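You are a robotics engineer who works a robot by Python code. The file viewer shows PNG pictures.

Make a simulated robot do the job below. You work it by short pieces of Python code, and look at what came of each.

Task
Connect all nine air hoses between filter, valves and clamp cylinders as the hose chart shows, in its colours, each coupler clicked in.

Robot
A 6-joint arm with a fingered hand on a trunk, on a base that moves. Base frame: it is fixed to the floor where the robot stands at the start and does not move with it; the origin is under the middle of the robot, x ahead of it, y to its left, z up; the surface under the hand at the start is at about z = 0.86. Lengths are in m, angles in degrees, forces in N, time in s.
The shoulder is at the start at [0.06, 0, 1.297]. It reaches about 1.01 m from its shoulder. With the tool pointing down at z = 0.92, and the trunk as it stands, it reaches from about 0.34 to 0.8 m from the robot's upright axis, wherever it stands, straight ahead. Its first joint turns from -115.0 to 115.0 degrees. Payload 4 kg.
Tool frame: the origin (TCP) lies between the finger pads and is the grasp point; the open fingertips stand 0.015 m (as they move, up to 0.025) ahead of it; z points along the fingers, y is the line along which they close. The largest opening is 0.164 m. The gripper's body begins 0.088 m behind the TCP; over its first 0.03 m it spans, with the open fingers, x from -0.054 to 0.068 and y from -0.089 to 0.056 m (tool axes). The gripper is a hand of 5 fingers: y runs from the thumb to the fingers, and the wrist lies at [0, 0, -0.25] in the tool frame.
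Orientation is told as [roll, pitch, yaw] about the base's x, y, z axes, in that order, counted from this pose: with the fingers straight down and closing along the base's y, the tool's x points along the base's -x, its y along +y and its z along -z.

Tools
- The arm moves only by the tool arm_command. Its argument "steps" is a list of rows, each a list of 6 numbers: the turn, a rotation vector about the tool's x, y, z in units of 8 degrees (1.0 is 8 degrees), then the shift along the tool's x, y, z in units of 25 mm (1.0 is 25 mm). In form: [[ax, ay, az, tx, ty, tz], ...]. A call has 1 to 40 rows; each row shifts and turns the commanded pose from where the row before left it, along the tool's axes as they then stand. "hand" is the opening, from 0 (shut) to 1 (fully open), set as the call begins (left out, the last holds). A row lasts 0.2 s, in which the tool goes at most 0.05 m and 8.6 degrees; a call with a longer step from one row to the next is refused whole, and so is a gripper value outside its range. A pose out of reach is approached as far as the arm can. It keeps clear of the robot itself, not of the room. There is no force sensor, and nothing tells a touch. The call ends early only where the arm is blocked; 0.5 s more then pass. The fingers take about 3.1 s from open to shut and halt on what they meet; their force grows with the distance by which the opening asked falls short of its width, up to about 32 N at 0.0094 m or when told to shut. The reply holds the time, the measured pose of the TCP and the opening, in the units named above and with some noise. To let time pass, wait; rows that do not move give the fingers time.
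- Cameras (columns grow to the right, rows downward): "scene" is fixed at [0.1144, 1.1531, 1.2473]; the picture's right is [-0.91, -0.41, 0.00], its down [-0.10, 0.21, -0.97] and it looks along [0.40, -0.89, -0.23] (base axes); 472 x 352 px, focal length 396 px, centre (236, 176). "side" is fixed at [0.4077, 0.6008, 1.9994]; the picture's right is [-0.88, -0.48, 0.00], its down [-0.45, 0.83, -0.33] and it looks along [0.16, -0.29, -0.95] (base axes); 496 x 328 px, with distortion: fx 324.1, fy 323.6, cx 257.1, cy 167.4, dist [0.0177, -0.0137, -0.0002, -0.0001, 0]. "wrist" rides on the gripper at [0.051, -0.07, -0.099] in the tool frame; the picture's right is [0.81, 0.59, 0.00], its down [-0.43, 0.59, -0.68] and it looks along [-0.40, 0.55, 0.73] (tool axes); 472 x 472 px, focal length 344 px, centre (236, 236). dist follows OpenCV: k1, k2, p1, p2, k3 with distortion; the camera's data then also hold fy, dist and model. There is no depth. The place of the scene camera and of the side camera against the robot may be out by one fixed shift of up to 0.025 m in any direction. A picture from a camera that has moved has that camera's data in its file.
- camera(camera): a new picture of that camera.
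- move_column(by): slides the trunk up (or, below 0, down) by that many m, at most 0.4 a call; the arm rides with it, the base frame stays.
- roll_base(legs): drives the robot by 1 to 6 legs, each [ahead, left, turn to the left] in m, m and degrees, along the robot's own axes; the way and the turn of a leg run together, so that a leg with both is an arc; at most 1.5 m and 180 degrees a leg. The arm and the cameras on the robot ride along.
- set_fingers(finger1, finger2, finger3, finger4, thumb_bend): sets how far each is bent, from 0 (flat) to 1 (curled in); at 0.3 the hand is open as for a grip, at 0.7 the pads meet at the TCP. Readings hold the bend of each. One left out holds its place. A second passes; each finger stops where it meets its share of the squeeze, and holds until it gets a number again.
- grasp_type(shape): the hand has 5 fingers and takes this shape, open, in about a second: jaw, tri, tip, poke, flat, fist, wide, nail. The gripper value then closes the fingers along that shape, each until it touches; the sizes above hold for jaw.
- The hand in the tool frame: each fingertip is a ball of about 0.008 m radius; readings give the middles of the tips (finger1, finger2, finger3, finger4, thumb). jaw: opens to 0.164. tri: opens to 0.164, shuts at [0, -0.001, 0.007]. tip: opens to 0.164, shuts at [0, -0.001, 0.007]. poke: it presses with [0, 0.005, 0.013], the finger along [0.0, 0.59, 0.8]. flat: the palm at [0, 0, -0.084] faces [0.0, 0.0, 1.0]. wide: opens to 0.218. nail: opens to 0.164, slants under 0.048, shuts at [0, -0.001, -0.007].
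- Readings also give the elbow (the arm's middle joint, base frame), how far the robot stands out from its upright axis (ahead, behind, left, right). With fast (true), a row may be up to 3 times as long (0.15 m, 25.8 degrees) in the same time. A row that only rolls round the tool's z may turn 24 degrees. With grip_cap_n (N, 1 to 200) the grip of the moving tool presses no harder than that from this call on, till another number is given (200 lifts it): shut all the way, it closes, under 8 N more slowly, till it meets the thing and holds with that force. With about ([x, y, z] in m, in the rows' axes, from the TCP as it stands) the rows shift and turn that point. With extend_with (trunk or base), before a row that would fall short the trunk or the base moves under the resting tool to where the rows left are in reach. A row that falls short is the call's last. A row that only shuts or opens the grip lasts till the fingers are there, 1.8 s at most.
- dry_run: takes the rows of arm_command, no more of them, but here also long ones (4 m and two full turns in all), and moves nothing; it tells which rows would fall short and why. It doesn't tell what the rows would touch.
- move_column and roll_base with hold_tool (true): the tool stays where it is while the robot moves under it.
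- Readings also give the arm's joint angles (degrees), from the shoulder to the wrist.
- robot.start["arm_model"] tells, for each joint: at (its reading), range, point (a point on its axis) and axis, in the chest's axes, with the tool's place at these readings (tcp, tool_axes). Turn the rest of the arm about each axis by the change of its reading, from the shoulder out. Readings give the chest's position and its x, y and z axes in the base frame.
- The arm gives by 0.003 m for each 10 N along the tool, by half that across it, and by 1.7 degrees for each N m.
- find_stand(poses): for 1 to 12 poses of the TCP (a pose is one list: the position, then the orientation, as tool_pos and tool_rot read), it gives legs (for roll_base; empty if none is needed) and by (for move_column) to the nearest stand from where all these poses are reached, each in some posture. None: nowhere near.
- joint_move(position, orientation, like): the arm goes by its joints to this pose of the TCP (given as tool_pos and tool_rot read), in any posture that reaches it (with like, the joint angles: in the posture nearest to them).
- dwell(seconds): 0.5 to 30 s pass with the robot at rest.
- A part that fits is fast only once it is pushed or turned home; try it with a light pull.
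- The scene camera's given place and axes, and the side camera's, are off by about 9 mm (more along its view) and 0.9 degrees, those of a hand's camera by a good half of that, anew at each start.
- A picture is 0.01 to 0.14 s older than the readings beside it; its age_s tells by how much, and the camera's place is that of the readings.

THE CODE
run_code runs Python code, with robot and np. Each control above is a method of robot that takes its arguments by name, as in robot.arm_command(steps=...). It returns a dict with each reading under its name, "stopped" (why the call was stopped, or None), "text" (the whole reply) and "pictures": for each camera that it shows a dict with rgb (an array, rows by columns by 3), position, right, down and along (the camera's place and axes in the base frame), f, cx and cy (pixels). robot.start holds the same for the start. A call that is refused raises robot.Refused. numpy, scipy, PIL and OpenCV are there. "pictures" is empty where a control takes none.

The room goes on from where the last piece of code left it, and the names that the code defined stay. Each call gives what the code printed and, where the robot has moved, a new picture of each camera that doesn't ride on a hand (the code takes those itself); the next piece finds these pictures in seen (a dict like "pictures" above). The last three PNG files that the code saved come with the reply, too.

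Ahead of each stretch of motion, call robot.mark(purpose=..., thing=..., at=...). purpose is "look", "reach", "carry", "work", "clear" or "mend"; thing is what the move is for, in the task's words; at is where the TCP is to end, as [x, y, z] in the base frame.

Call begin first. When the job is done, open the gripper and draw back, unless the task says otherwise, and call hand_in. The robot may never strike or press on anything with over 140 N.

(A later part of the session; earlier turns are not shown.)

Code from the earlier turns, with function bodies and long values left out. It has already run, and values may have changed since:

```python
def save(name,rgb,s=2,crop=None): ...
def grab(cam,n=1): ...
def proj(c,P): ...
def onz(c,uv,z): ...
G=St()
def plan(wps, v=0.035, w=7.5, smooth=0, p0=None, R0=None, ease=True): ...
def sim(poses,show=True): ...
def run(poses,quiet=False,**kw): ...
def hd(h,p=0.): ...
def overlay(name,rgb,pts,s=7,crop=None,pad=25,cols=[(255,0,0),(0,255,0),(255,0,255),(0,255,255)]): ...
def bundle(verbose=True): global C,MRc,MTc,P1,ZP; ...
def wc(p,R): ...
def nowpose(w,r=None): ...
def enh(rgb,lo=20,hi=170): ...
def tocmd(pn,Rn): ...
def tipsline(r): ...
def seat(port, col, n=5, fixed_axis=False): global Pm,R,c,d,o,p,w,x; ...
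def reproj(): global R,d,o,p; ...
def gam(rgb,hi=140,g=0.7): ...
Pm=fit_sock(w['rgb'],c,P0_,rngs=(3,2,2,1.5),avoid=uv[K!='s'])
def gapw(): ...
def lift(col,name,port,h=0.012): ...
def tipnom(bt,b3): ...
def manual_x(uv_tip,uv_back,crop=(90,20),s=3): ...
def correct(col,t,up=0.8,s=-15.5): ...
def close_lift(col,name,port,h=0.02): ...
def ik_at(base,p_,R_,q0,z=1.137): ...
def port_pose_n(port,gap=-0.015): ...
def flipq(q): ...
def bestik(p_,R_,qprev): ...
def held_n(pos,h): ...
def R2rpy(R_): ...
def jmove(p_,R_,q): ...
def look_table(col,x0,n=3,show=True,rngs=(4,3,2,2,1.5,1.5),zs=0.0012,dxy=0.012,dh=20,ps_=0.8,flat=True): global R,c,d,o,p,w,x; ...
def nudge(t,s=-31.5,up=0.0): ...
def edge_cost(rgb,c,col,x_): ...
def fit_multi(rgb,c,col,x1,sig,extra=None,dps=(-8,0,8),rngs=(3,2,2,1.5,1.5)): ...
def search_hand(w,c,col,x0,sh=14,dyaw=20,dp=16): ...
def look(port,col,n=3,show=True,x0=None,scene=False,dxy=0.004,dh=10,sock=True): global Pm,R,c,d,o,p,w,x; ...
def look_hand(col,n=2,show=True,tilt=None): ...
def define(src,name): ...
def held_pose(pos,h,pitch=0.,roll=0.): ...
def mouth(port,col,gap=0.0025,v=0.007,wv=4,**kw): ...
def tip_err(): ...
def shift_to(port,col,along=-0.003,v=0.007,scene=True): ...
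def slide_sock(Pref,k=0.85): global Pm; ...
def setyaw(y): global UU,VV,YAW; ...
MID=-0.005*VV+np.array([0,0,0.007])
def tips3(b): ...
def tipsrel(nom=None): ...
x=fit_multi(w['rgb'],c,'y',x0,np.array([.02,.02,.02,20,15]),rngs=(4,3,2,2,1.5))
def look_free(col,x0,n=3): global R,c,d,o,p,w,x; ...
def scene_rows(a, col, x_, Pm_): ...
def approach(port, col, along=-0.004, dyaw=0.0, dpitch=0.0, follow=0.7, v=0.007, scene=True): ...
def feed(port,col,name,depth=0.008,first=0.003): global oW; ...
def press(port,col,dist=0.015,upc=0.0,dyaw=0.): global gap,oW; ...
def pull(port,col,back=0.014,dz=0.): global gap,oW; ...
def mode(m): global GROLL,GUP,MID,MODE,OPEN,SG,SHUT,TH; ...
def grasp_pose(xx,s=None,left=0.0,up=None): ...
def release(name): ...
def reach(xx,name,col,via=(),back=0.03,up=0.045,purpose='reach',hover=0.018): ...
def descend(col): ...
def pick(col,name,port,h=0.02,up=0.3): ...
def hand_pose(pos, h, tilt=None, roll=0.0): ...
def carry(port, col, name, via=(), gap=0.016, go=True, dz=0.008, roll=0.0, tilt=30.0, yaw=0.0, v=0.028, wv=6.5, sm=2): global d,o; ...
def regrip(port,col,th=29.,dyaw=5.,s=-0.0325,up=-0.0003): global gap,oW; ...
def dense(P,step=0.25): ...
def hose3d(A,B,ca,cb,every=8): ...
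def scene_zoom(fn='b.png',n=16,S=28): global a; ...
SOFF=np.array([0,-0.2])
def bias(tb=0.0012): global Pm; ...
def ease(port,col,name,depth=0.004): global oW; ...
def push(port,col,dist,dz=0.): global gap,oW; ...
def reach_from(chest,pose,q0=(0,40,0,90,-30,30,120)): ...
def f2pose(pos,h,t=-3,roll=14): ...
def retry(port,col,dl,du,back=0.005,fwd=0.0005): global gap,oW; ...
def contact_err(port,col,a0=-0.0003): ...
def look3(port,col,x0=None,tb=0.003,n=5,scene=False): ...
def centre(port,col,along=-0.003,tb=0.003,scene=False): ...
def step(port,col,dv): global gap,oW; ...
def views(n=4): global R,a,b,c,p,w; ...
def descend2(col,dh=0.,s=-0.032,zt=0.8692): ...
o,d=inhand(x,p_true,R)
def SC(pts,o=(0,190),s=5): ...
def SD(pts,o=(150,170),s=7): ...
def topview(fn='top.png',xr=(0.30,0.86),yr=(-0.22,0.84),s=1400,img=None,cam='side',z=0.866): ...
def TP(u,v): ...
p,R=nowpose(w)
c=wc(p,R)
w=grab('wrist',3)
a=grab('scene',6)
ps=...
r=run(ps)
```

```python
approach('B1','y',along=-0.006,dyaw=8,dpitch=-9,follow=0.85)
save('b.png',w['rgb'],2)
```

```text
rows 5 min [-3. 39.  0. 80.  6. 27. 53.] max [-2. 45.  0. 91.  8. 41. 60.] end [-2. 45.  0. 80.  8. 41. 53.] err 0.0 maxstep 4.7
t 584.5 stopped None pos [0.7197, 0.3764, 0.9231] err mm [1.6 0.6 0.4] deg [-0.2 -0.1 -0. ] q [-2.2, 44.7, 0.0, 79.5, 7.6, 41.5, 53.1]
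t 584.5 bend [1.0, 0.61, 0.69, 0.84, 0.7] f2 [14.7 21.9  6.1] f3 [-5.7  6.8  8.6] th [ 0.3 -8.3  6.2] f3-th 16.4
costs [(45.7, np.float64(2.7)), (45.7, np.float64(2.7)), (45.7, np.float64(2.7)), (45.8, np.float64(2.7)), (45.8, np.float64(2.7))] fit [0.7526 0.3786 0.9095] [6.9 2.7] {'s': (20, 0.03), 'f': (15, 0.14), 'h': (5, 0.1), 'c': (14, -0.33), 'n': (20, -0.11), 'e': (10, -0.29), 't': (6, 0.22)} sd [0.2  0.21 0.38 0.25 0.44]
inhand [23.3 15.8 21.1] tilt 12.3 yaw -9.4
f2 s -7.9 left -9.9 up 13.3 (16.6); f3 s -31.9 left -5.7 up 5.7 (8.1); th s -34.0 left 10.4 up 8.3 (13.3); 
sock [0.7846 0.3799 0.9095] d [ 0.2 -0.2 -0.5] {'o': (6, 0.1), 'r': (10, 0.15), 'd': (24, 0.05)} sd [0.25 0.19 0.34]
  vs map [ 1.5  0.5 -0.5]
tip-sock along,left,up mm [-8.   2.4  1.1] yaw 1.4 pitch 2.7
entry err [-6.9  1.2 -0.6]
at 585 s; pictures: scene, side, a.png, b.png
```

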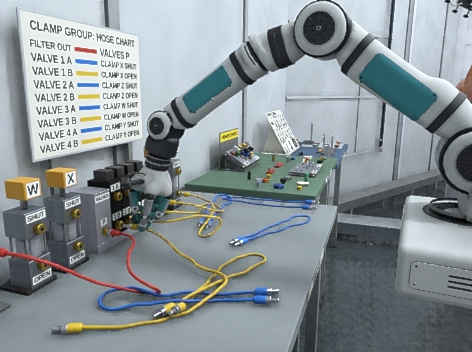

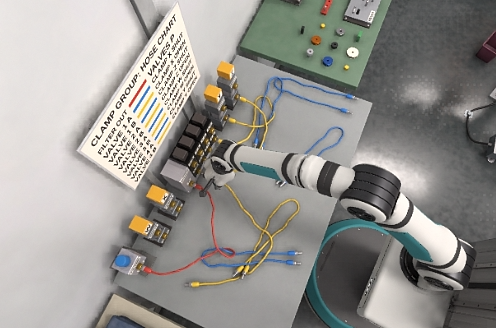

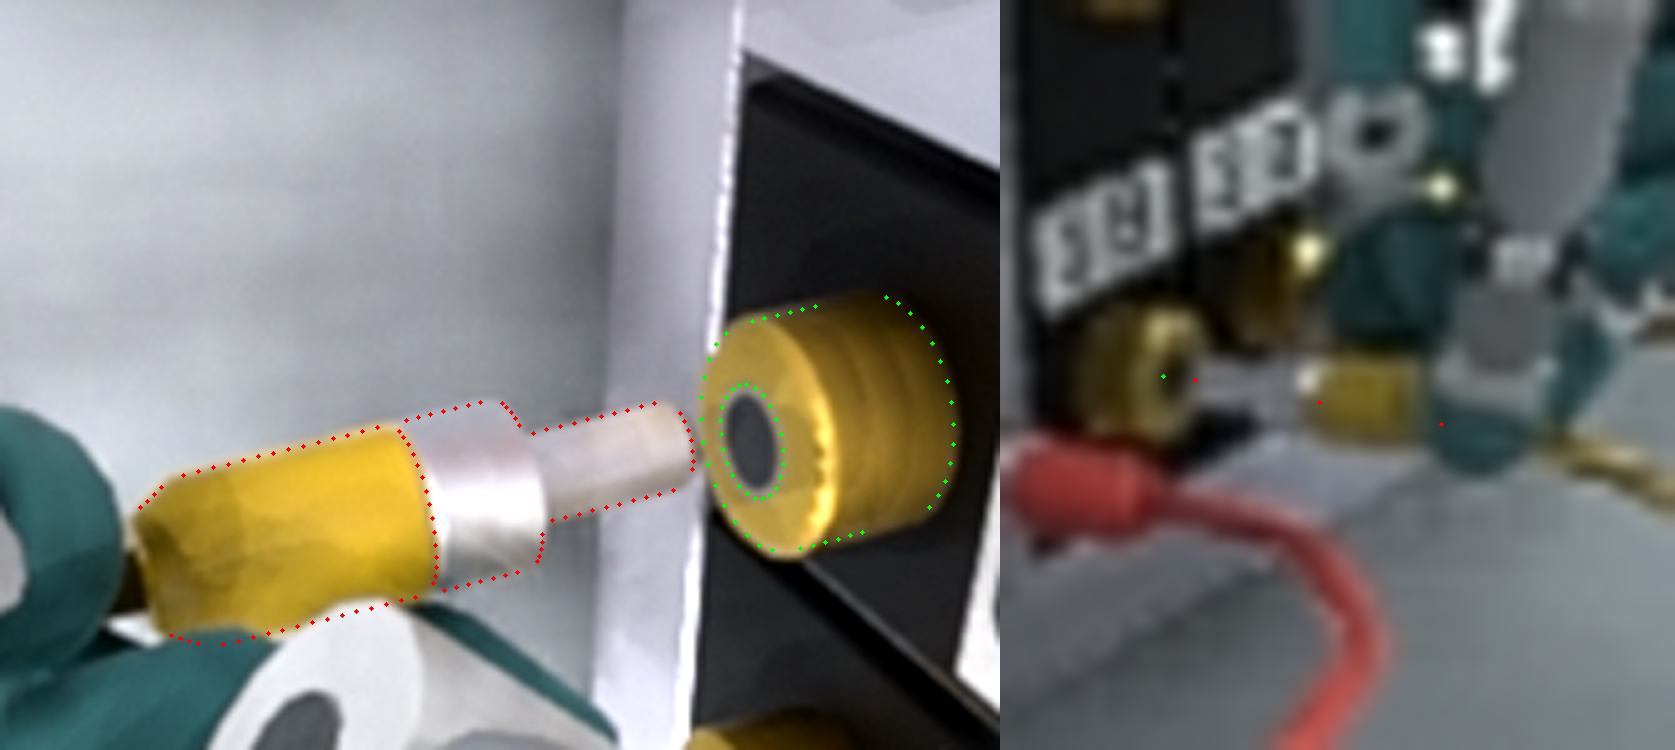

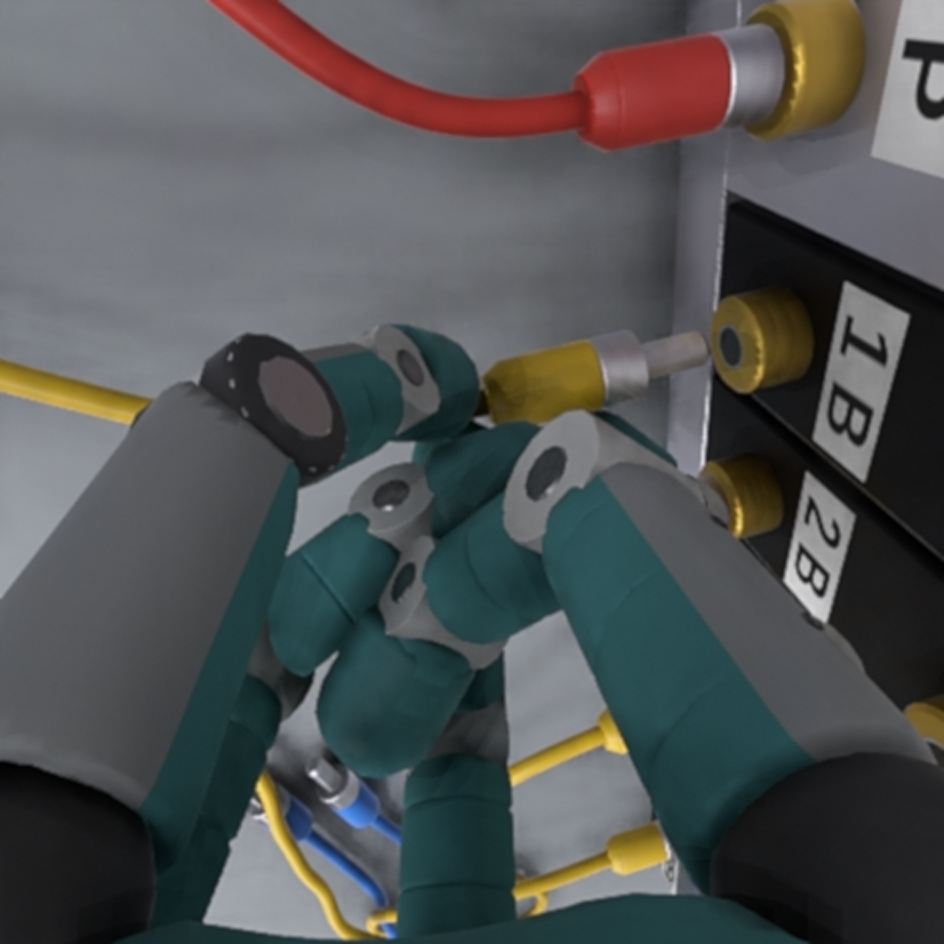

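```python
_=scene_zoom('b.png')
```

```text
at 585 s; pictures: b.png
```

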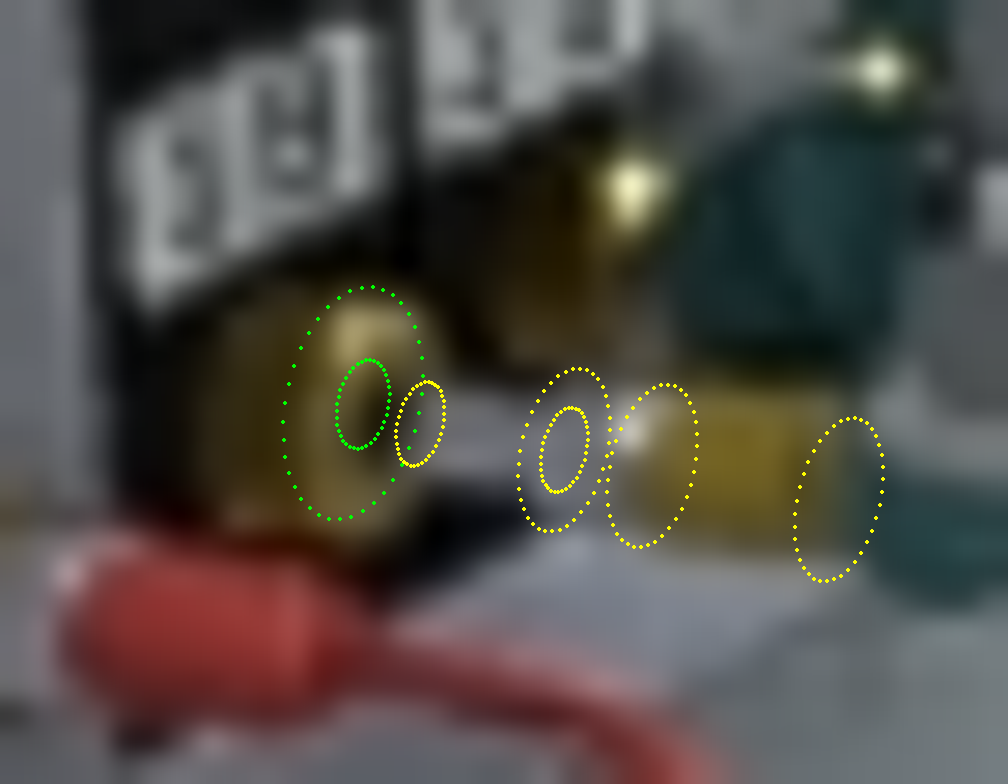

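```python
bias(-0.002); centre('B1','y',along=-0.003,tb=0.0); _=scene_zoom('b.png')
```

```text
biased err [-7.9  2.2  0.8]
t 585.3 stopped None pos [0.7249, 0.3733, 0.9209] err mm [ 1.7 -0.8 -1. ] deg [-0.2 -0.1 -0.2] q [-2.0, 45.5, 0.0, 78.2, 7.6, 42.0, 53.0]
costs [(43.3, np.float64(3.6)), (43.4, np.float64(3.6)), (43.4, np.float64(3.6)), (43.4, np.float64(3.6)), (43.9, np.float64(3.6))] fit [0.7573 0.3758 0.9082] [7.4 3.6] {'s': (20, 0.06), 'f': (15, 0.05), 'h': (5, 0.07), 'c': (14, -0.26), 'n': (19, -0.03), 'e': (10, -0.08), 't': (7, 0.09)} sd [0.19 0.2  0.37 0.25 0.43]
inhand [23.4 15.8 21. ] tilt 11.4 yaw -8.6
f2 s -7.8 left -9.8 up 13.4 (16.6); f3 s -31.9 left -5.3 up 6.2 (8.2); th s -33.8 left 10.8 up 8.7 (13.9); 
sock [0.7846 0.3787 0.9088] d [ 0.5 -0.5 -1.2] {'o': (7, -0.18), 'r': (7, 0.47), 'd': (19, -0.0)} sd [0.24 0.18 0.34]
  vs map [ 1.5 -0.6 -1.2]
tip-sock along,left,up mm [-3.5  0.5  0.9] yaw 1.9 pitch 3.6
biased err [-3.5  0.5  0.8]
at 585 s; pictures: scene, side, a.png, b.png
```

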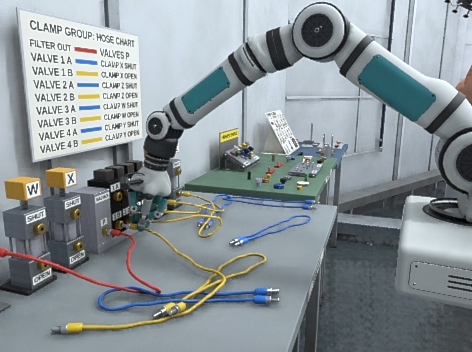

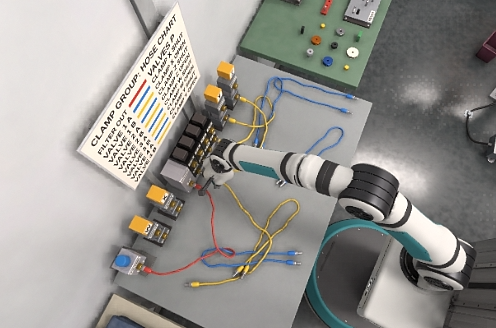

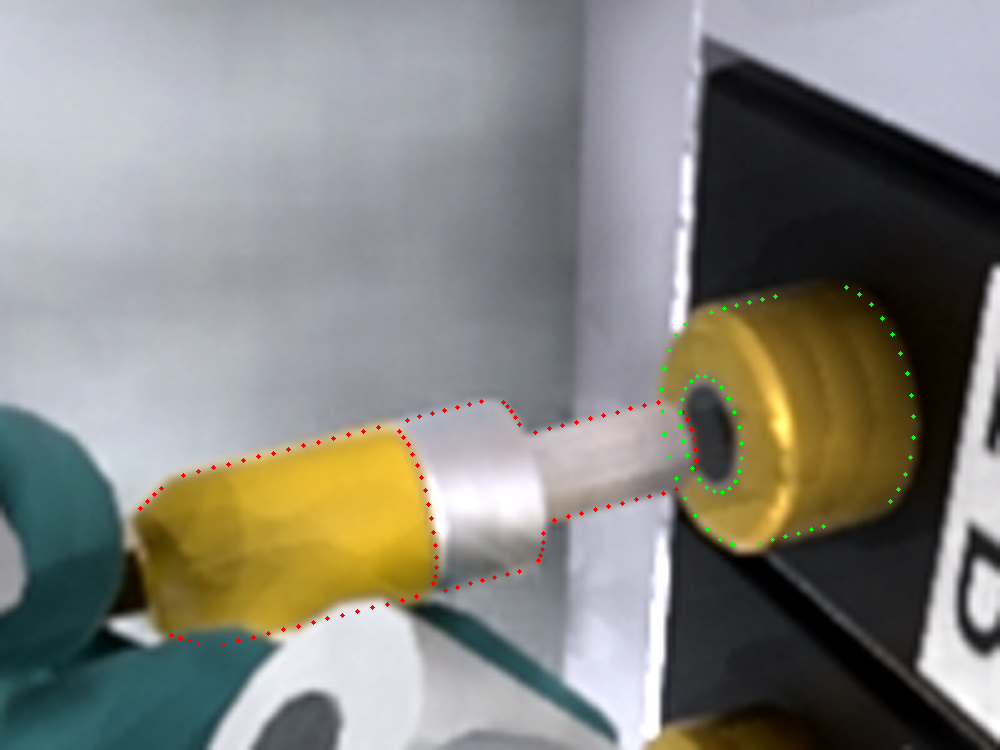

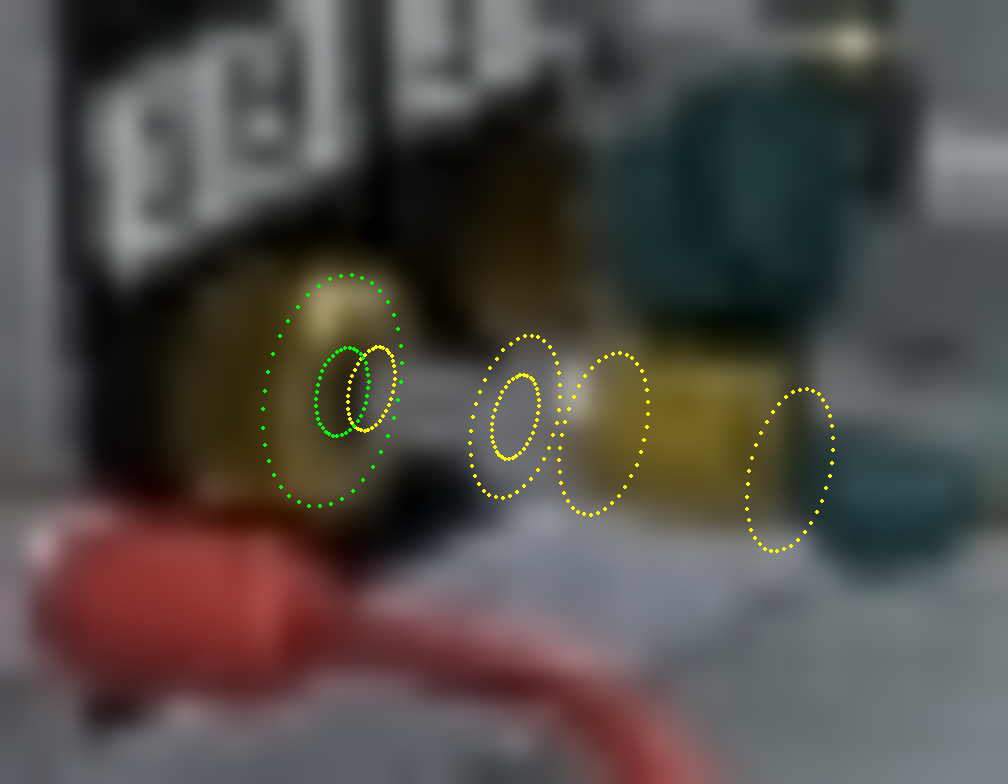

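```python
bias(0.0005)
gap,im=ease('B1','y','yellow hose coupler into valve 1B',0.005)
u=proj(c,Pm)[0].astype(int); save('b.png',enh(w['rgb'],5,230),12,(u[0]-45,u[1]-25,u[0]+30,u[1]+45))
```

```text
biased err [-3.3  0.2  0.4]
t 586.6 stopped None pos [0.7322, 0.3734, 0.9215] err mm [ 0.7 -1.2  0.1] deg [-0.2 -0.1 -0.2] q [-2.0, 46.9, 0.0, 75.9, 7.4, 42.9, 53.3]
t 586.6 bend [1.0, 0.61, 0.69, 0.84, 0.7] f2 [15.1 21.7  7.2] f3 [-5.7  6.8  8.6] th [ 0.3 -8.3  6.2] f3-th 16.4
SEAT B1 collar gap 11.2 mm yaw 2.1 pitch 3.1 sock in tool [40.6 24.3 24.9] plug in tool [22.6 15.2 21.6] n 58
f2 s -6.6 left -9.6 up 13.1 (16.2); f3 s -31.1 left -5.4 up 6.7 (8.6); th s -33.0 left 10.7 up 9.2 (14.1);
at 587 s; pictures: scene, side, a.png, b.png
```

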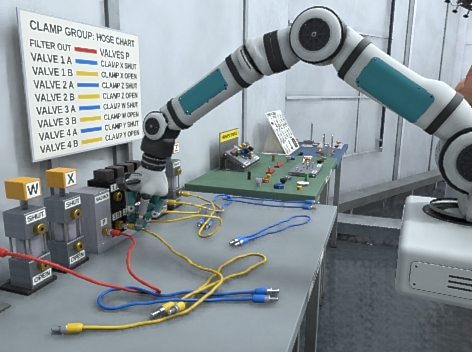

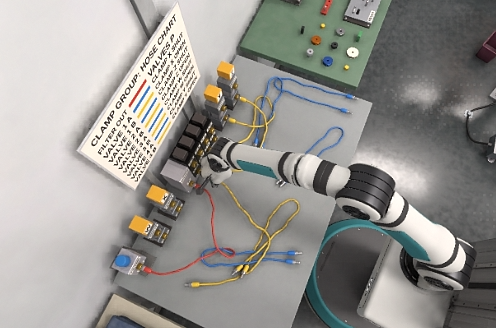

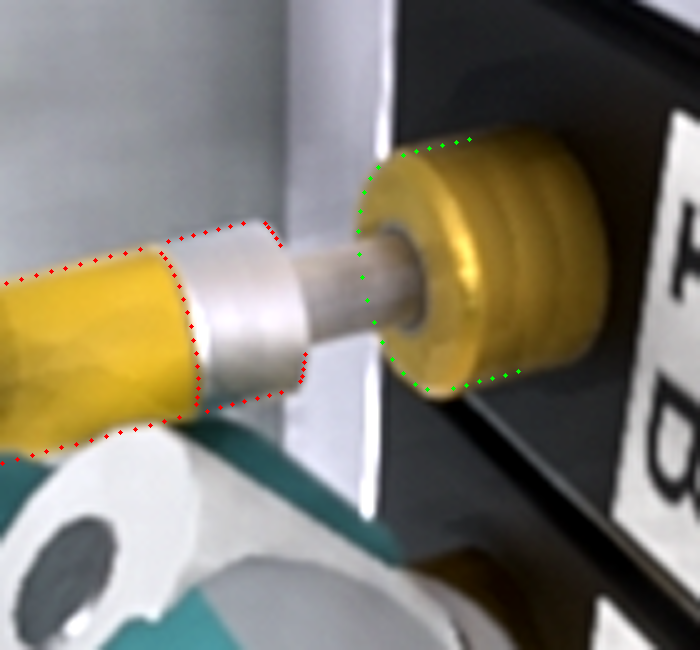

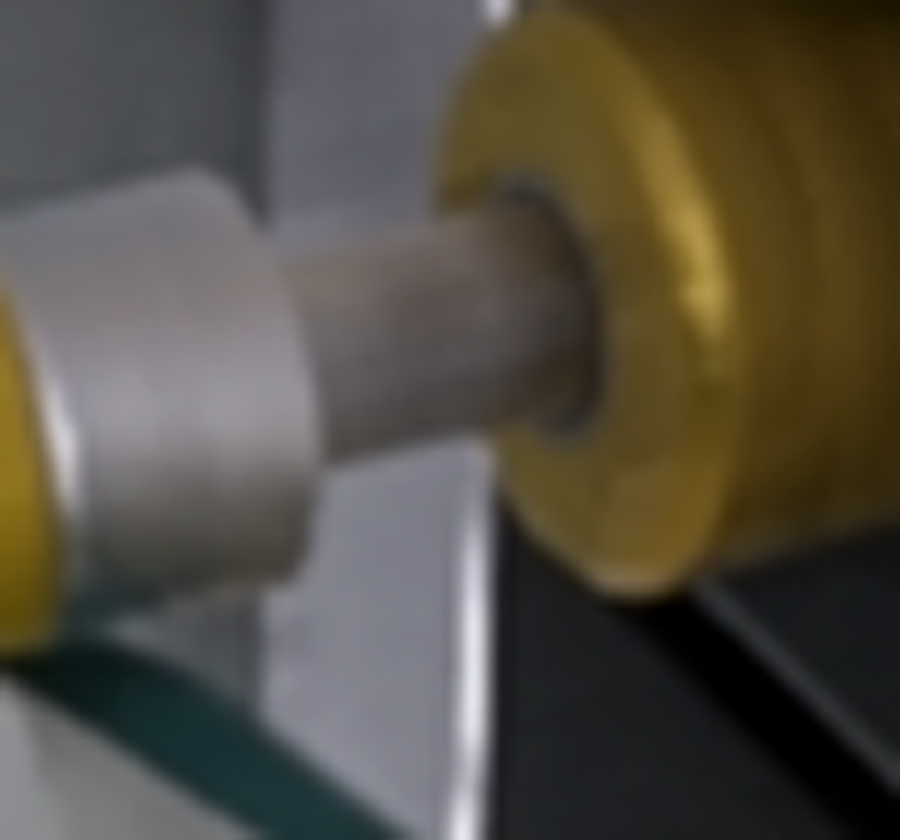

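```python
im=push('B1','y',0.0065,dz=0.001); save('b.png',w['rgb'],2)
```

```text
t 590.5 stopped None pos [0.7406, 0.3747, 0.9244] err mm [ 2.7 -0.6  2. ] deg [-0.2 -0.1 -0. ] q [-2.1, 47.8, 0.0, 73.9, 7.3, 43.9, 53.4]
t 590.5 bend [1.0, 0.61, 0.7, 0.84, 0.71] f2 [15.5 20.8  7.1] f3 [-5.1  6.7  6.9] th [ 0.2 -6.6  4.4] f3-th 14.5
SEAT B1 collar gap 12.4 mm yaw -6.4 pitch 9.5 sock in tool [33.8 21.2 25.1] plug in tool [16.1  8.1 23.8] n 55
f2 s 5.4 left -11.2 up 16.9 (20.2); f3 s -19.5 left -11.3 up 15.0 (18.8); th s -23.0 left 2.5 up 17.6 (17.8);
at 590 s; pictures: scene, side, a.png, b.png
```

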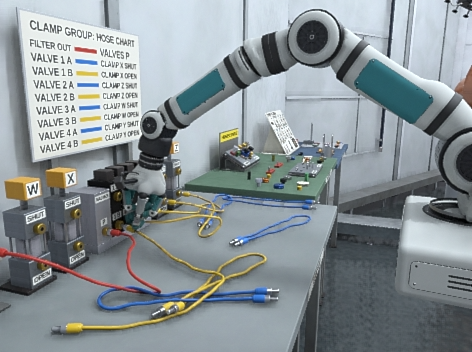

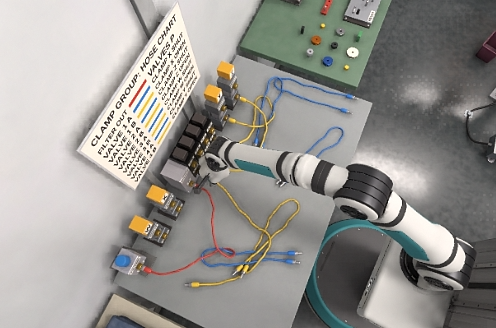

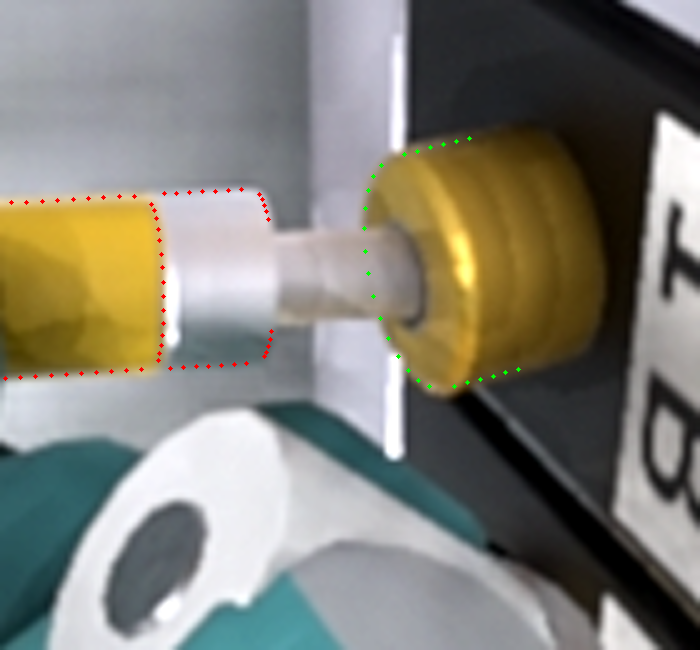

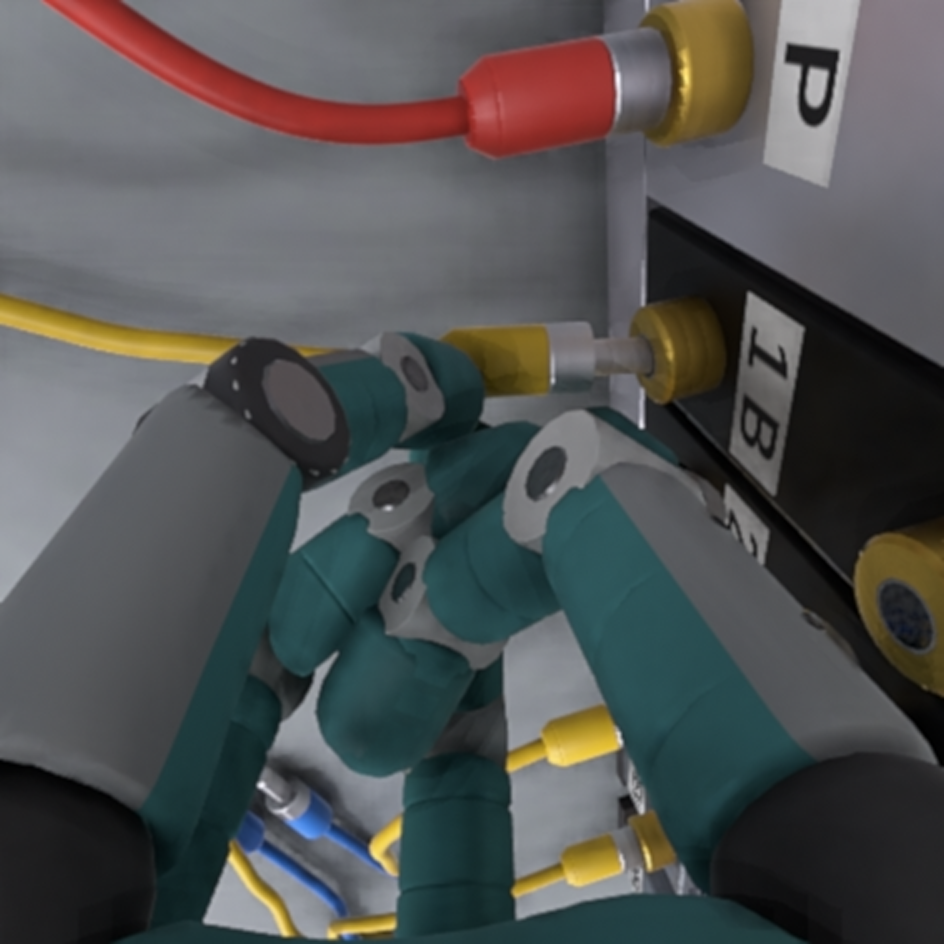

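```python
robot.mark(purpose='mend',thing='yellow hose coupler hanging in 1B',at=[float(v) for v in G.p+[-0.012,0.004,-0.016]])
r=robot.set_fingers(finger3=0.658,thumb_bend=0.66); G.last=r; tipsline(r)
oW=(p+R@o,R@d); reproj(); gap,im=seat('B1','y'); print(x)
dd=hd(*x[3:]); Mn=x[:3]-0.0325*dd
pn,Rn=tocmd(*hand_pose(Mn+[0,0,0.014],x[3]+1,32)); ps=plan([(pn,Rn)],v=0.006,w=4,smooth=0.7); Q,e=sim(ps); print((p+R@MID).round(4),Mn.round(4))
save('b.png',w['rgb'],2)
```

```text
t 591.7 bend [1.0, 0.61, 0.65, 0.84, 0.66] f2 [16.2 21.3  5.4] f3 [-10.9  14.    6.6] th [  0.1 -15.    6.1] f3-th 31.0
SEAT B1 collar gap 14.6 mm yaw 0.5 pitch -0.4 sock in tool [34.  20.8 24.6] plug in tool [13.9  9.7 18.4] n 6
f2 s 3.9 left -9.8 up 14.1 (17.2); f3 s -22.1 left -16.0 up 5.5 (16.9); th s -26.4 left 14.8 up 6.4 (16.1); 
[ 0.76133938  0.37645941  0.91004568  6.04571844 -0.38554874]
rows 6 min [-3. 38.  0. 77.  8. 15. 54.] max [-2. 46.  0. 95.  9. 40. 61.] end [-3. 38.  0. 95.  8. 15. 61.] err 0.0 maxstep 5.5
[0.7391 0.3751 0.9161] [0.729  0.373  0.9103]
at 592 s; pictures: scene, side, a.png, b.png
```

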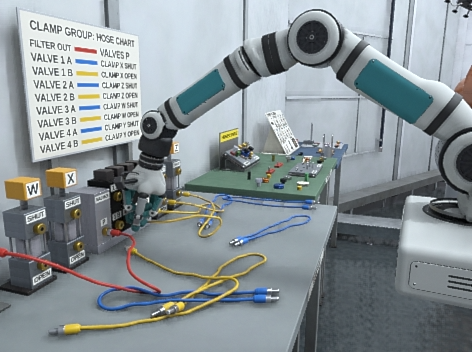

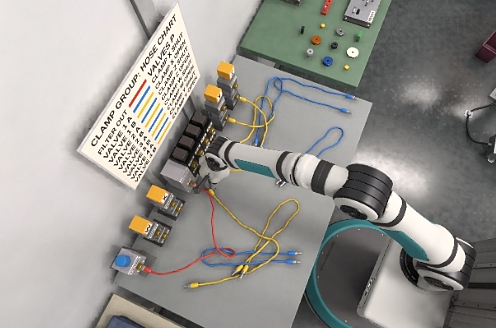

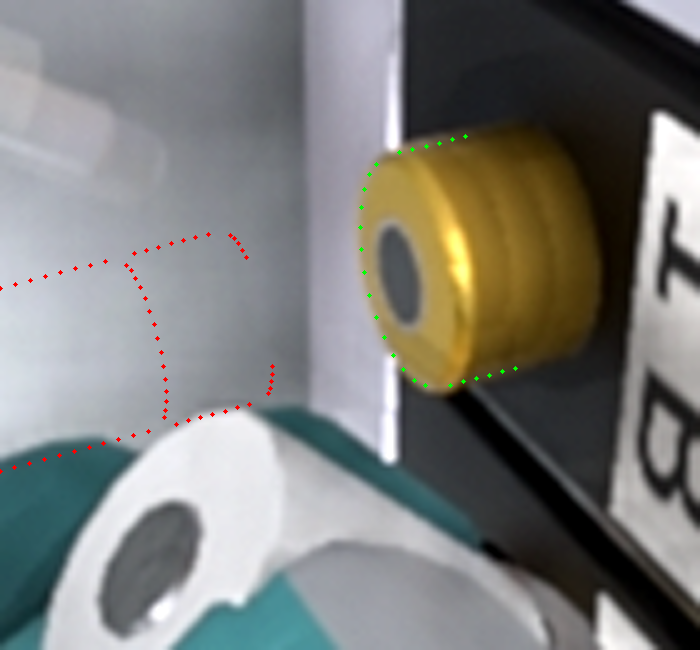

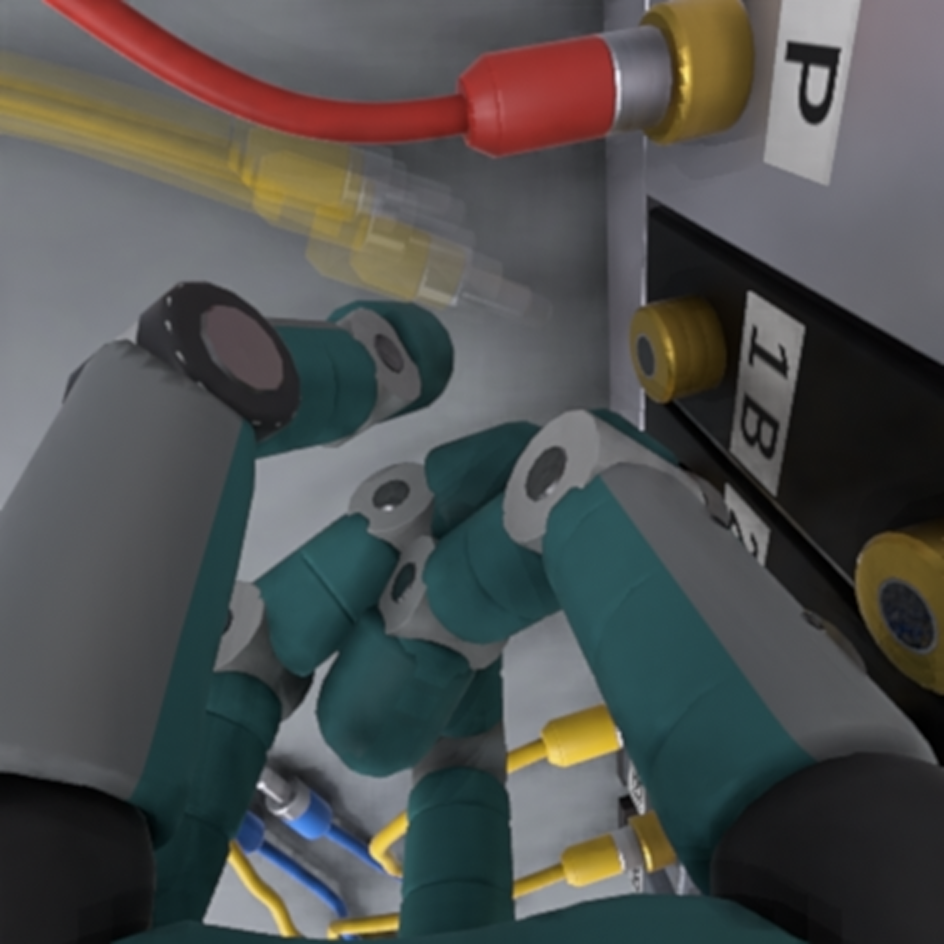

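```python
w=grab('wrist',3); p,R=nowpose(w); c=wc(p,R); save('b.png',w['rgb'],2)
im=topview(); a=grab('scene',6); save('c.png',a['rgb'],7,(60,190,240,330))
```

```text
at 593 s; pictures: b.png, top.png, c.png
```

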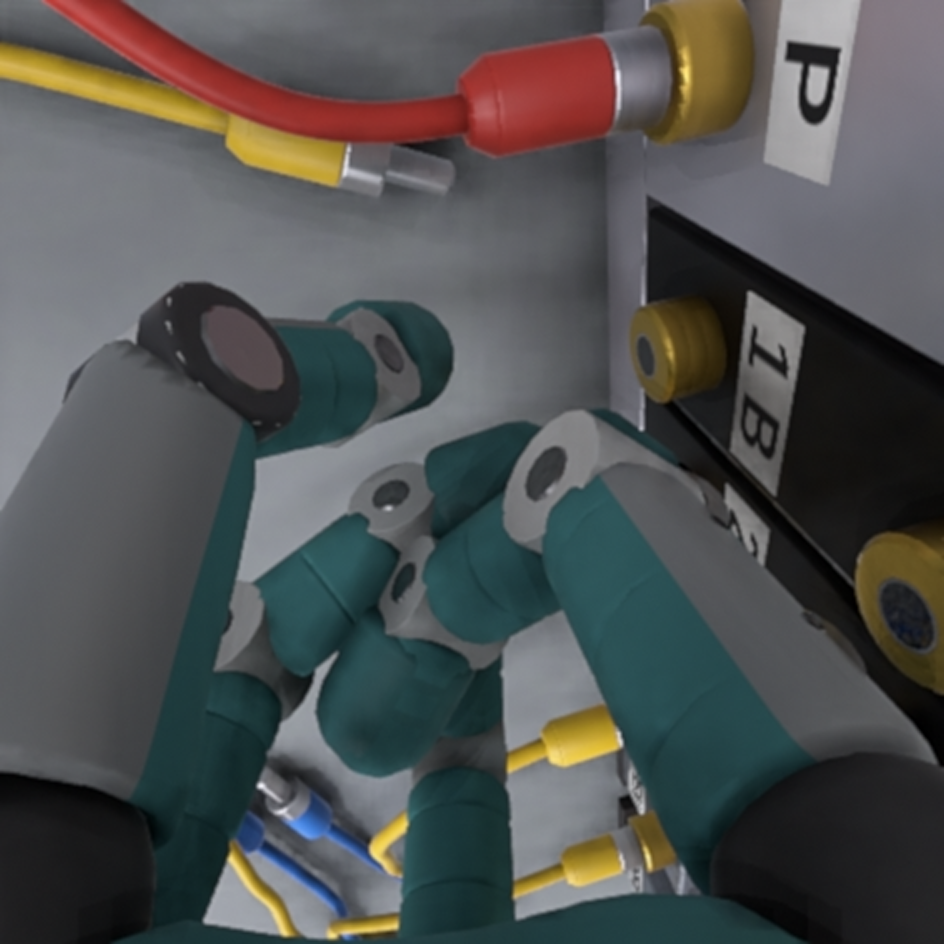

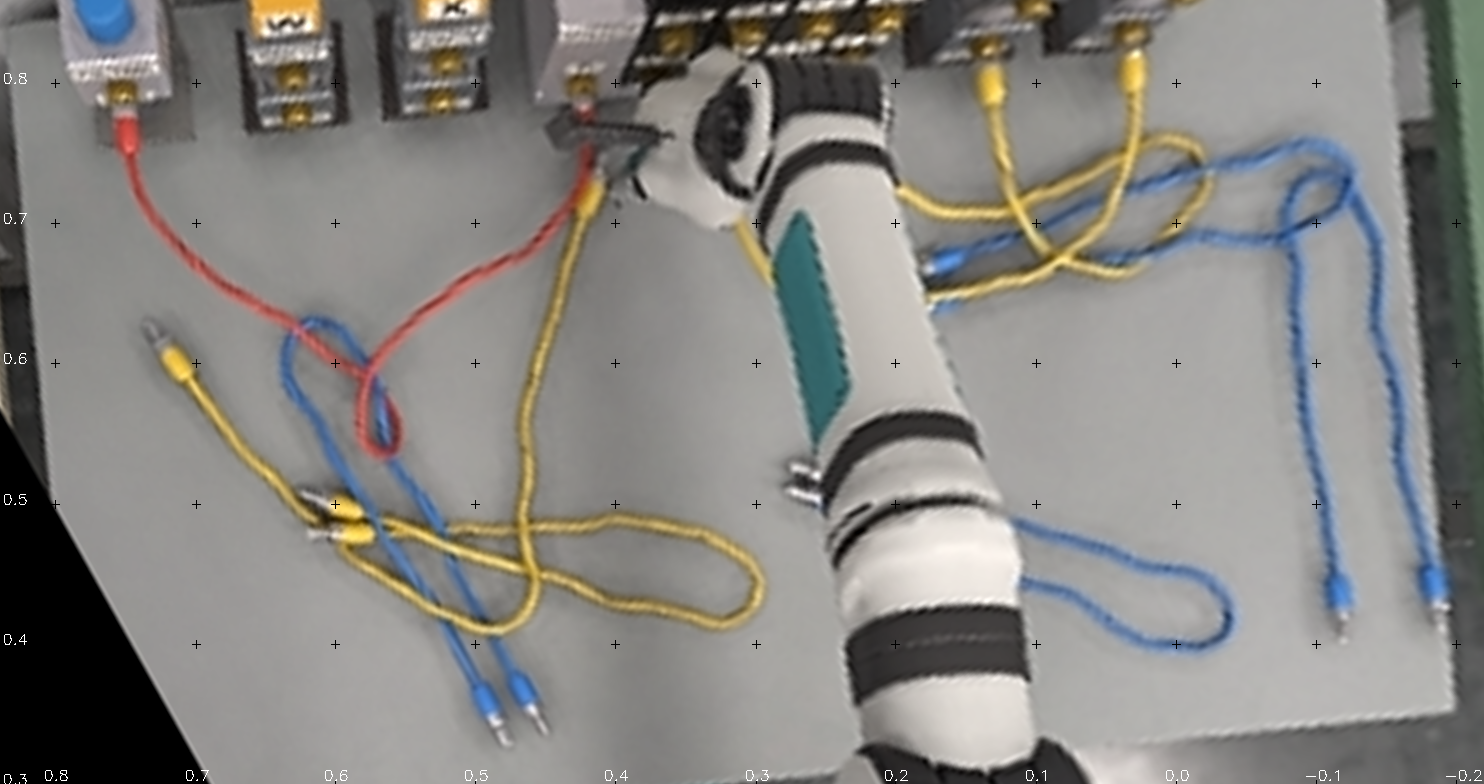

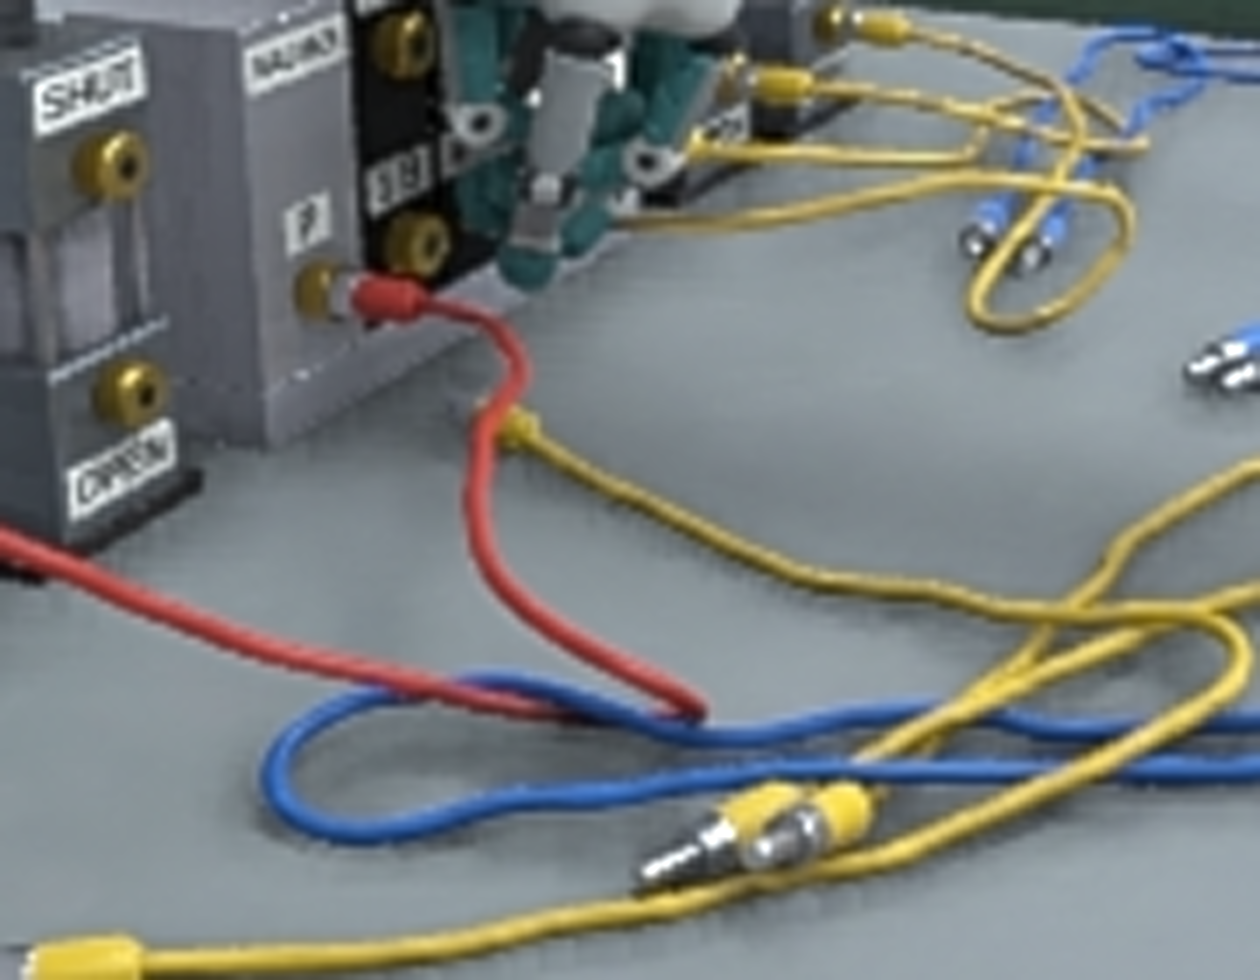

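```python
for u in [(0,62),(120,92),(228,123),(345,166),(450,177)]: print(onz(c,np.array(u)/2,0.8665).round(4))
print(TP(527,430),TP(545,350),TP(560,290),TP(585,210))
robot.mark(purpose='reach',thing='yellow hose coupler for valve 1B',at=[0.675,0.388,0.877])
ps=plan([hand_pose([0.69,0.375,0.922],5,24),hand_pose([0.635,0.43,0.905],-12,28),(*hand_pose([0.628,0.445,0.884],-14,28),0.010)],v=0.018,w=6,smooth=1.5); Q,e=sim(ps)
r=run(ps); tipsline(r)
w=grab('wrist',3); p,R=nowpose(w); c=wc(p,R); print((p+R@MID).round(4))
M=p+R@MID; M[2]=0.8645
overlay('a.png',w['rgb'],[proj(c,np.array([M+s*hd(-14) for s in np.arange(-0.04,0.09,0.01)]))],s=2,crop=(0,0,472,472))
```

```text
[0.6698 0.4369 0.8665]
[0.6887 0.4306 0.8665]
[0.7075 0.4236 0.8665]
[0.7299 0.4132 0.8665]
[0.7534 0.4086 0.8665]
[0.55285714 0.46357143] [0.61       0.45071429] [0.65285714 0.44      ] [0.71       0.42214286]
rows 12 min [-17.  32.   0.  77. -47.  18.  55.] max [ -2.  46.   0. 108.   7.  41. 146.] end [-17.  34.   0. 108. -47.  19. 146.] err 0.0 maxstep 14.8
t 595.3 stopped None pos [0.6299, 0.4456, 0.8922] err mm [2.5 0.6 0.6] deg [-0.4 -0.   0.1] q [-16.7, 34.2, 0.0, 107.5, -47.0, 19.6, 145.0]
t 595.3 bend [1.0, 0.61, 0.65, 0.84, 0.66] f2 [16.2 21.3  5.4] f3 [-10.9  14.    6.6] th [  0.  -16.1   7.2] f3-th 32.0
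[0.6305 0.4456 0.884 ]
a.png crop (0, 0, 472, 472) s 2
at 595 s; pictures: scene, side, a.png
```

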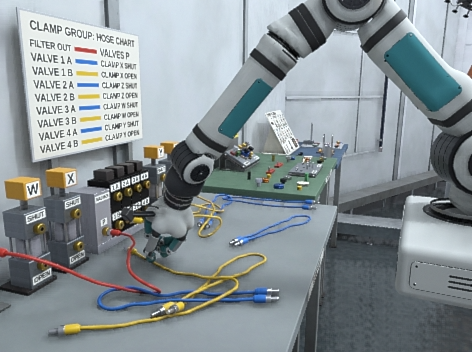

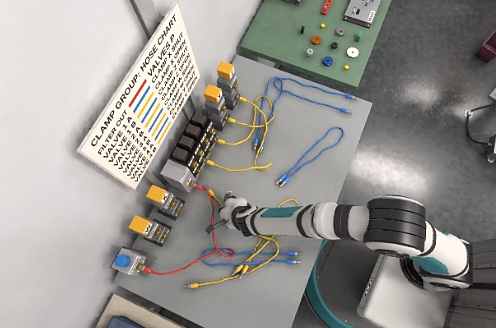

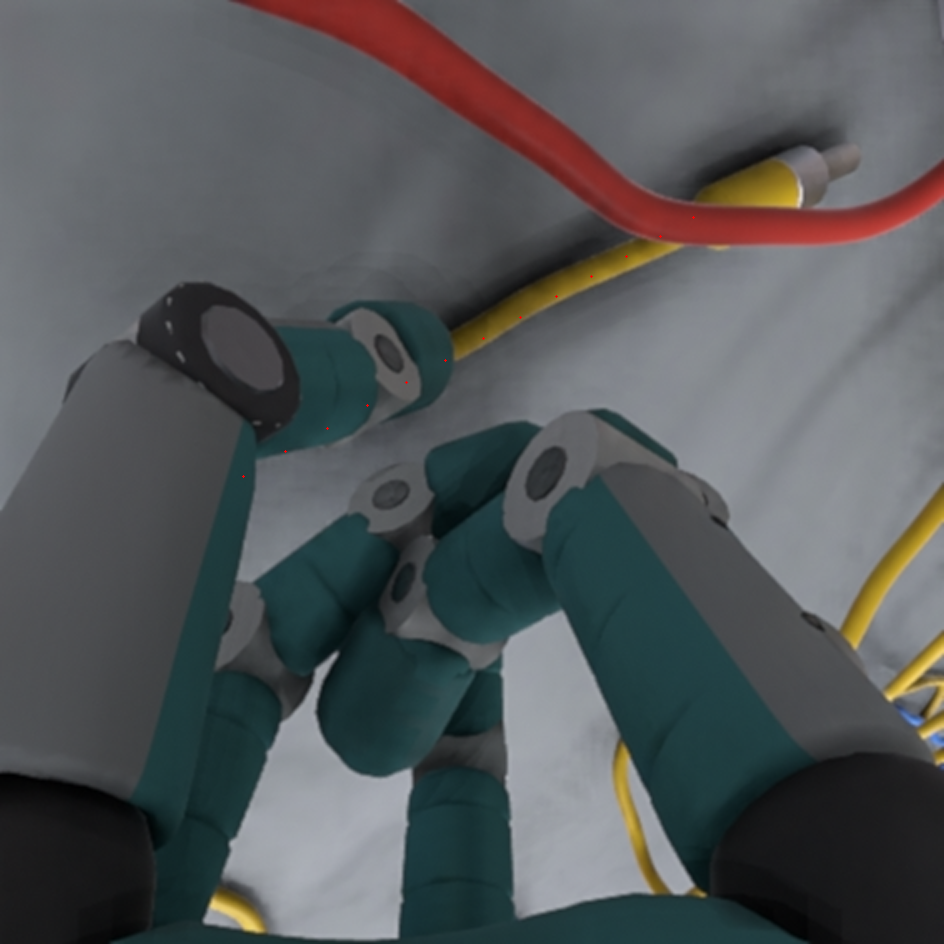

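```python
wps=[(*tocmd(*hand_pose([0.632,0.4452,0.8703],-14,28)),0.007),(*tocmd(*hand_pose([0.652,0.43,0.8703],-14,28)),0.009),(*tocmd(*hand_pose([0.674,0.386,0.8703],-14,28)),0.009)]
ps=plan(wps,w=5,smooth=1); Q,e=sim(ps)
r=run(ps); tipsline(r)
w=grab('wrist',3); p,R=nowpose(w); c=wc(p,R); print((p+R@MID).round(4)); save('b.png',w['rgb'],2)
```

```text
rows 12 min [-17.  35.   0. 102. -48.  17. 130.] max [ -9.  39.   0. 108. -38.  19. 147.] end [ -9.  39.   0. 102. -38.  17. 130.] err 0.0 maxstep 2.2
t 598.0 stopped None pos [0.6726, 0.3857, 0.8785] err mm [1.6 0.4 0.6] deg [-0.2  0.1  0. ] q [-9.1, 38.9, 0.0, 101.3, -37.8, 17.4, 129.3]
t 598.0 bend [1.0, 0.61, 0.65, 0.84, 0.66] f2 [16.2 21.3  5.4] f3 [-9.7 15.6  6.8] th [  0.2 -15.8   5.8] f3-th 32.9
[0.6732 0.3863 0.871 ]
at 598 s; pictures: scene, side, b.png
```

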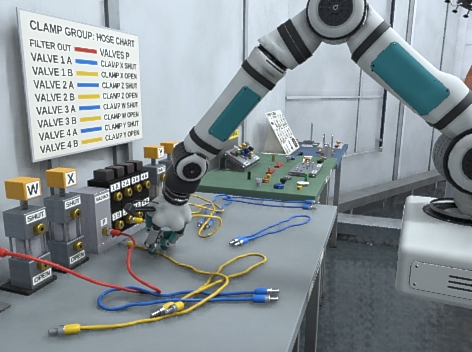

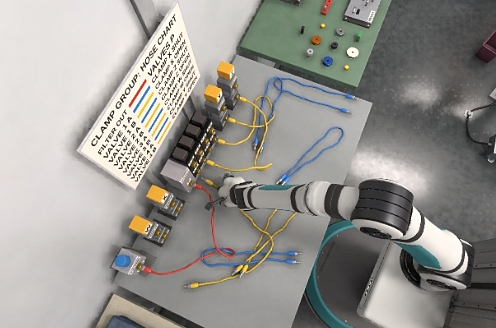

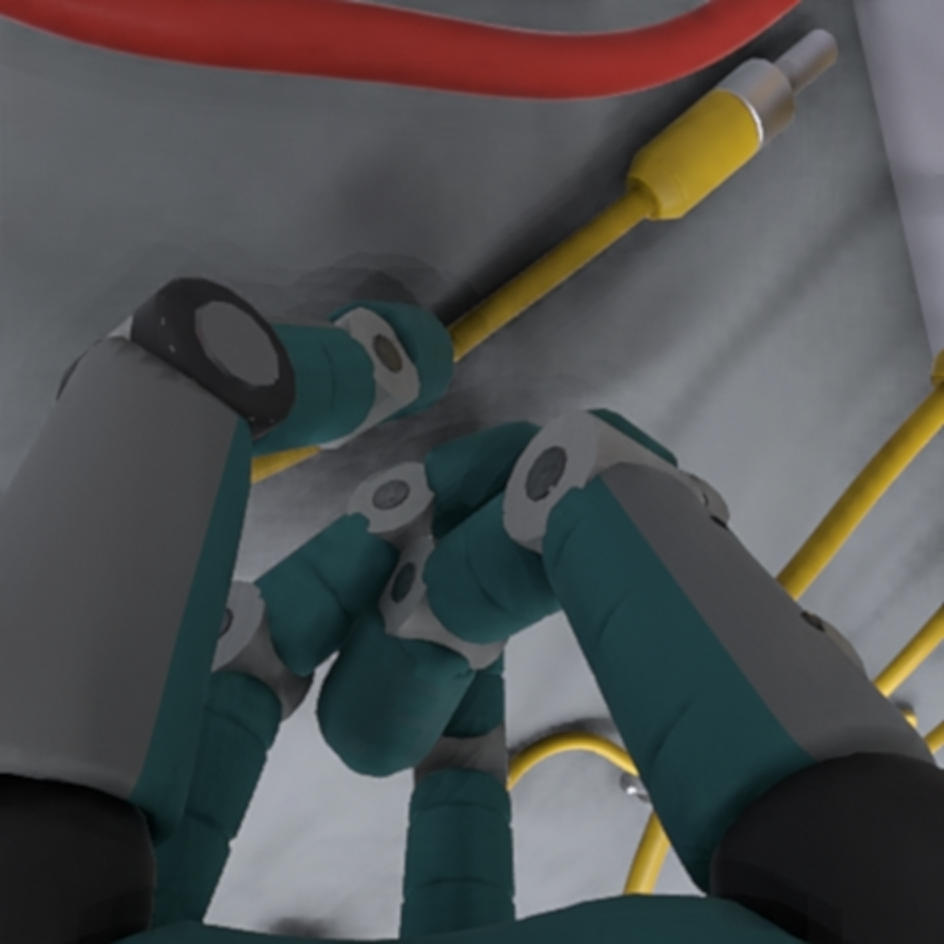

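```python
q1=onz(c,np.array([690,158])/2,ZP); q2=onz(c,np.array([826,47])/2,ZP); h0=np.degrees(np.arctan2(*(q2-q1)[[1,0]])); print(q1,q2,h0)
look_table('y',np.r_[q1+0.011*hd(h0),h0,0],dxy=0.005,dh=8); print(tipsrel().round(1))
```

```text
[0.74341008 0.39214426 0.8685479 ] [0.77880852 0.39022675 0.8685479 ] -3.1006512708705736
off [1.7 0.9 0.7] fit [0.7536 0.3918 0.869 ] [-1.7  0.5] {'s': (28, -0.03), 'f': (15, 0.26), 'h': (8, 0.27), 'c': (13, -0.75), 'n': (17, -0.19), 'e': (9, -0.38), 't': (7, 0.13)} sd [0.23 0.2  0.29 0.15 0.23]
a.png crop (90, 20, 400, 300) s 3
[[-62.5 -27.5  15.6]
 [-85.3 -25.2   2.3]
 [-79.    7.2   3. ]]
at 598 s; pictures: a.png
```

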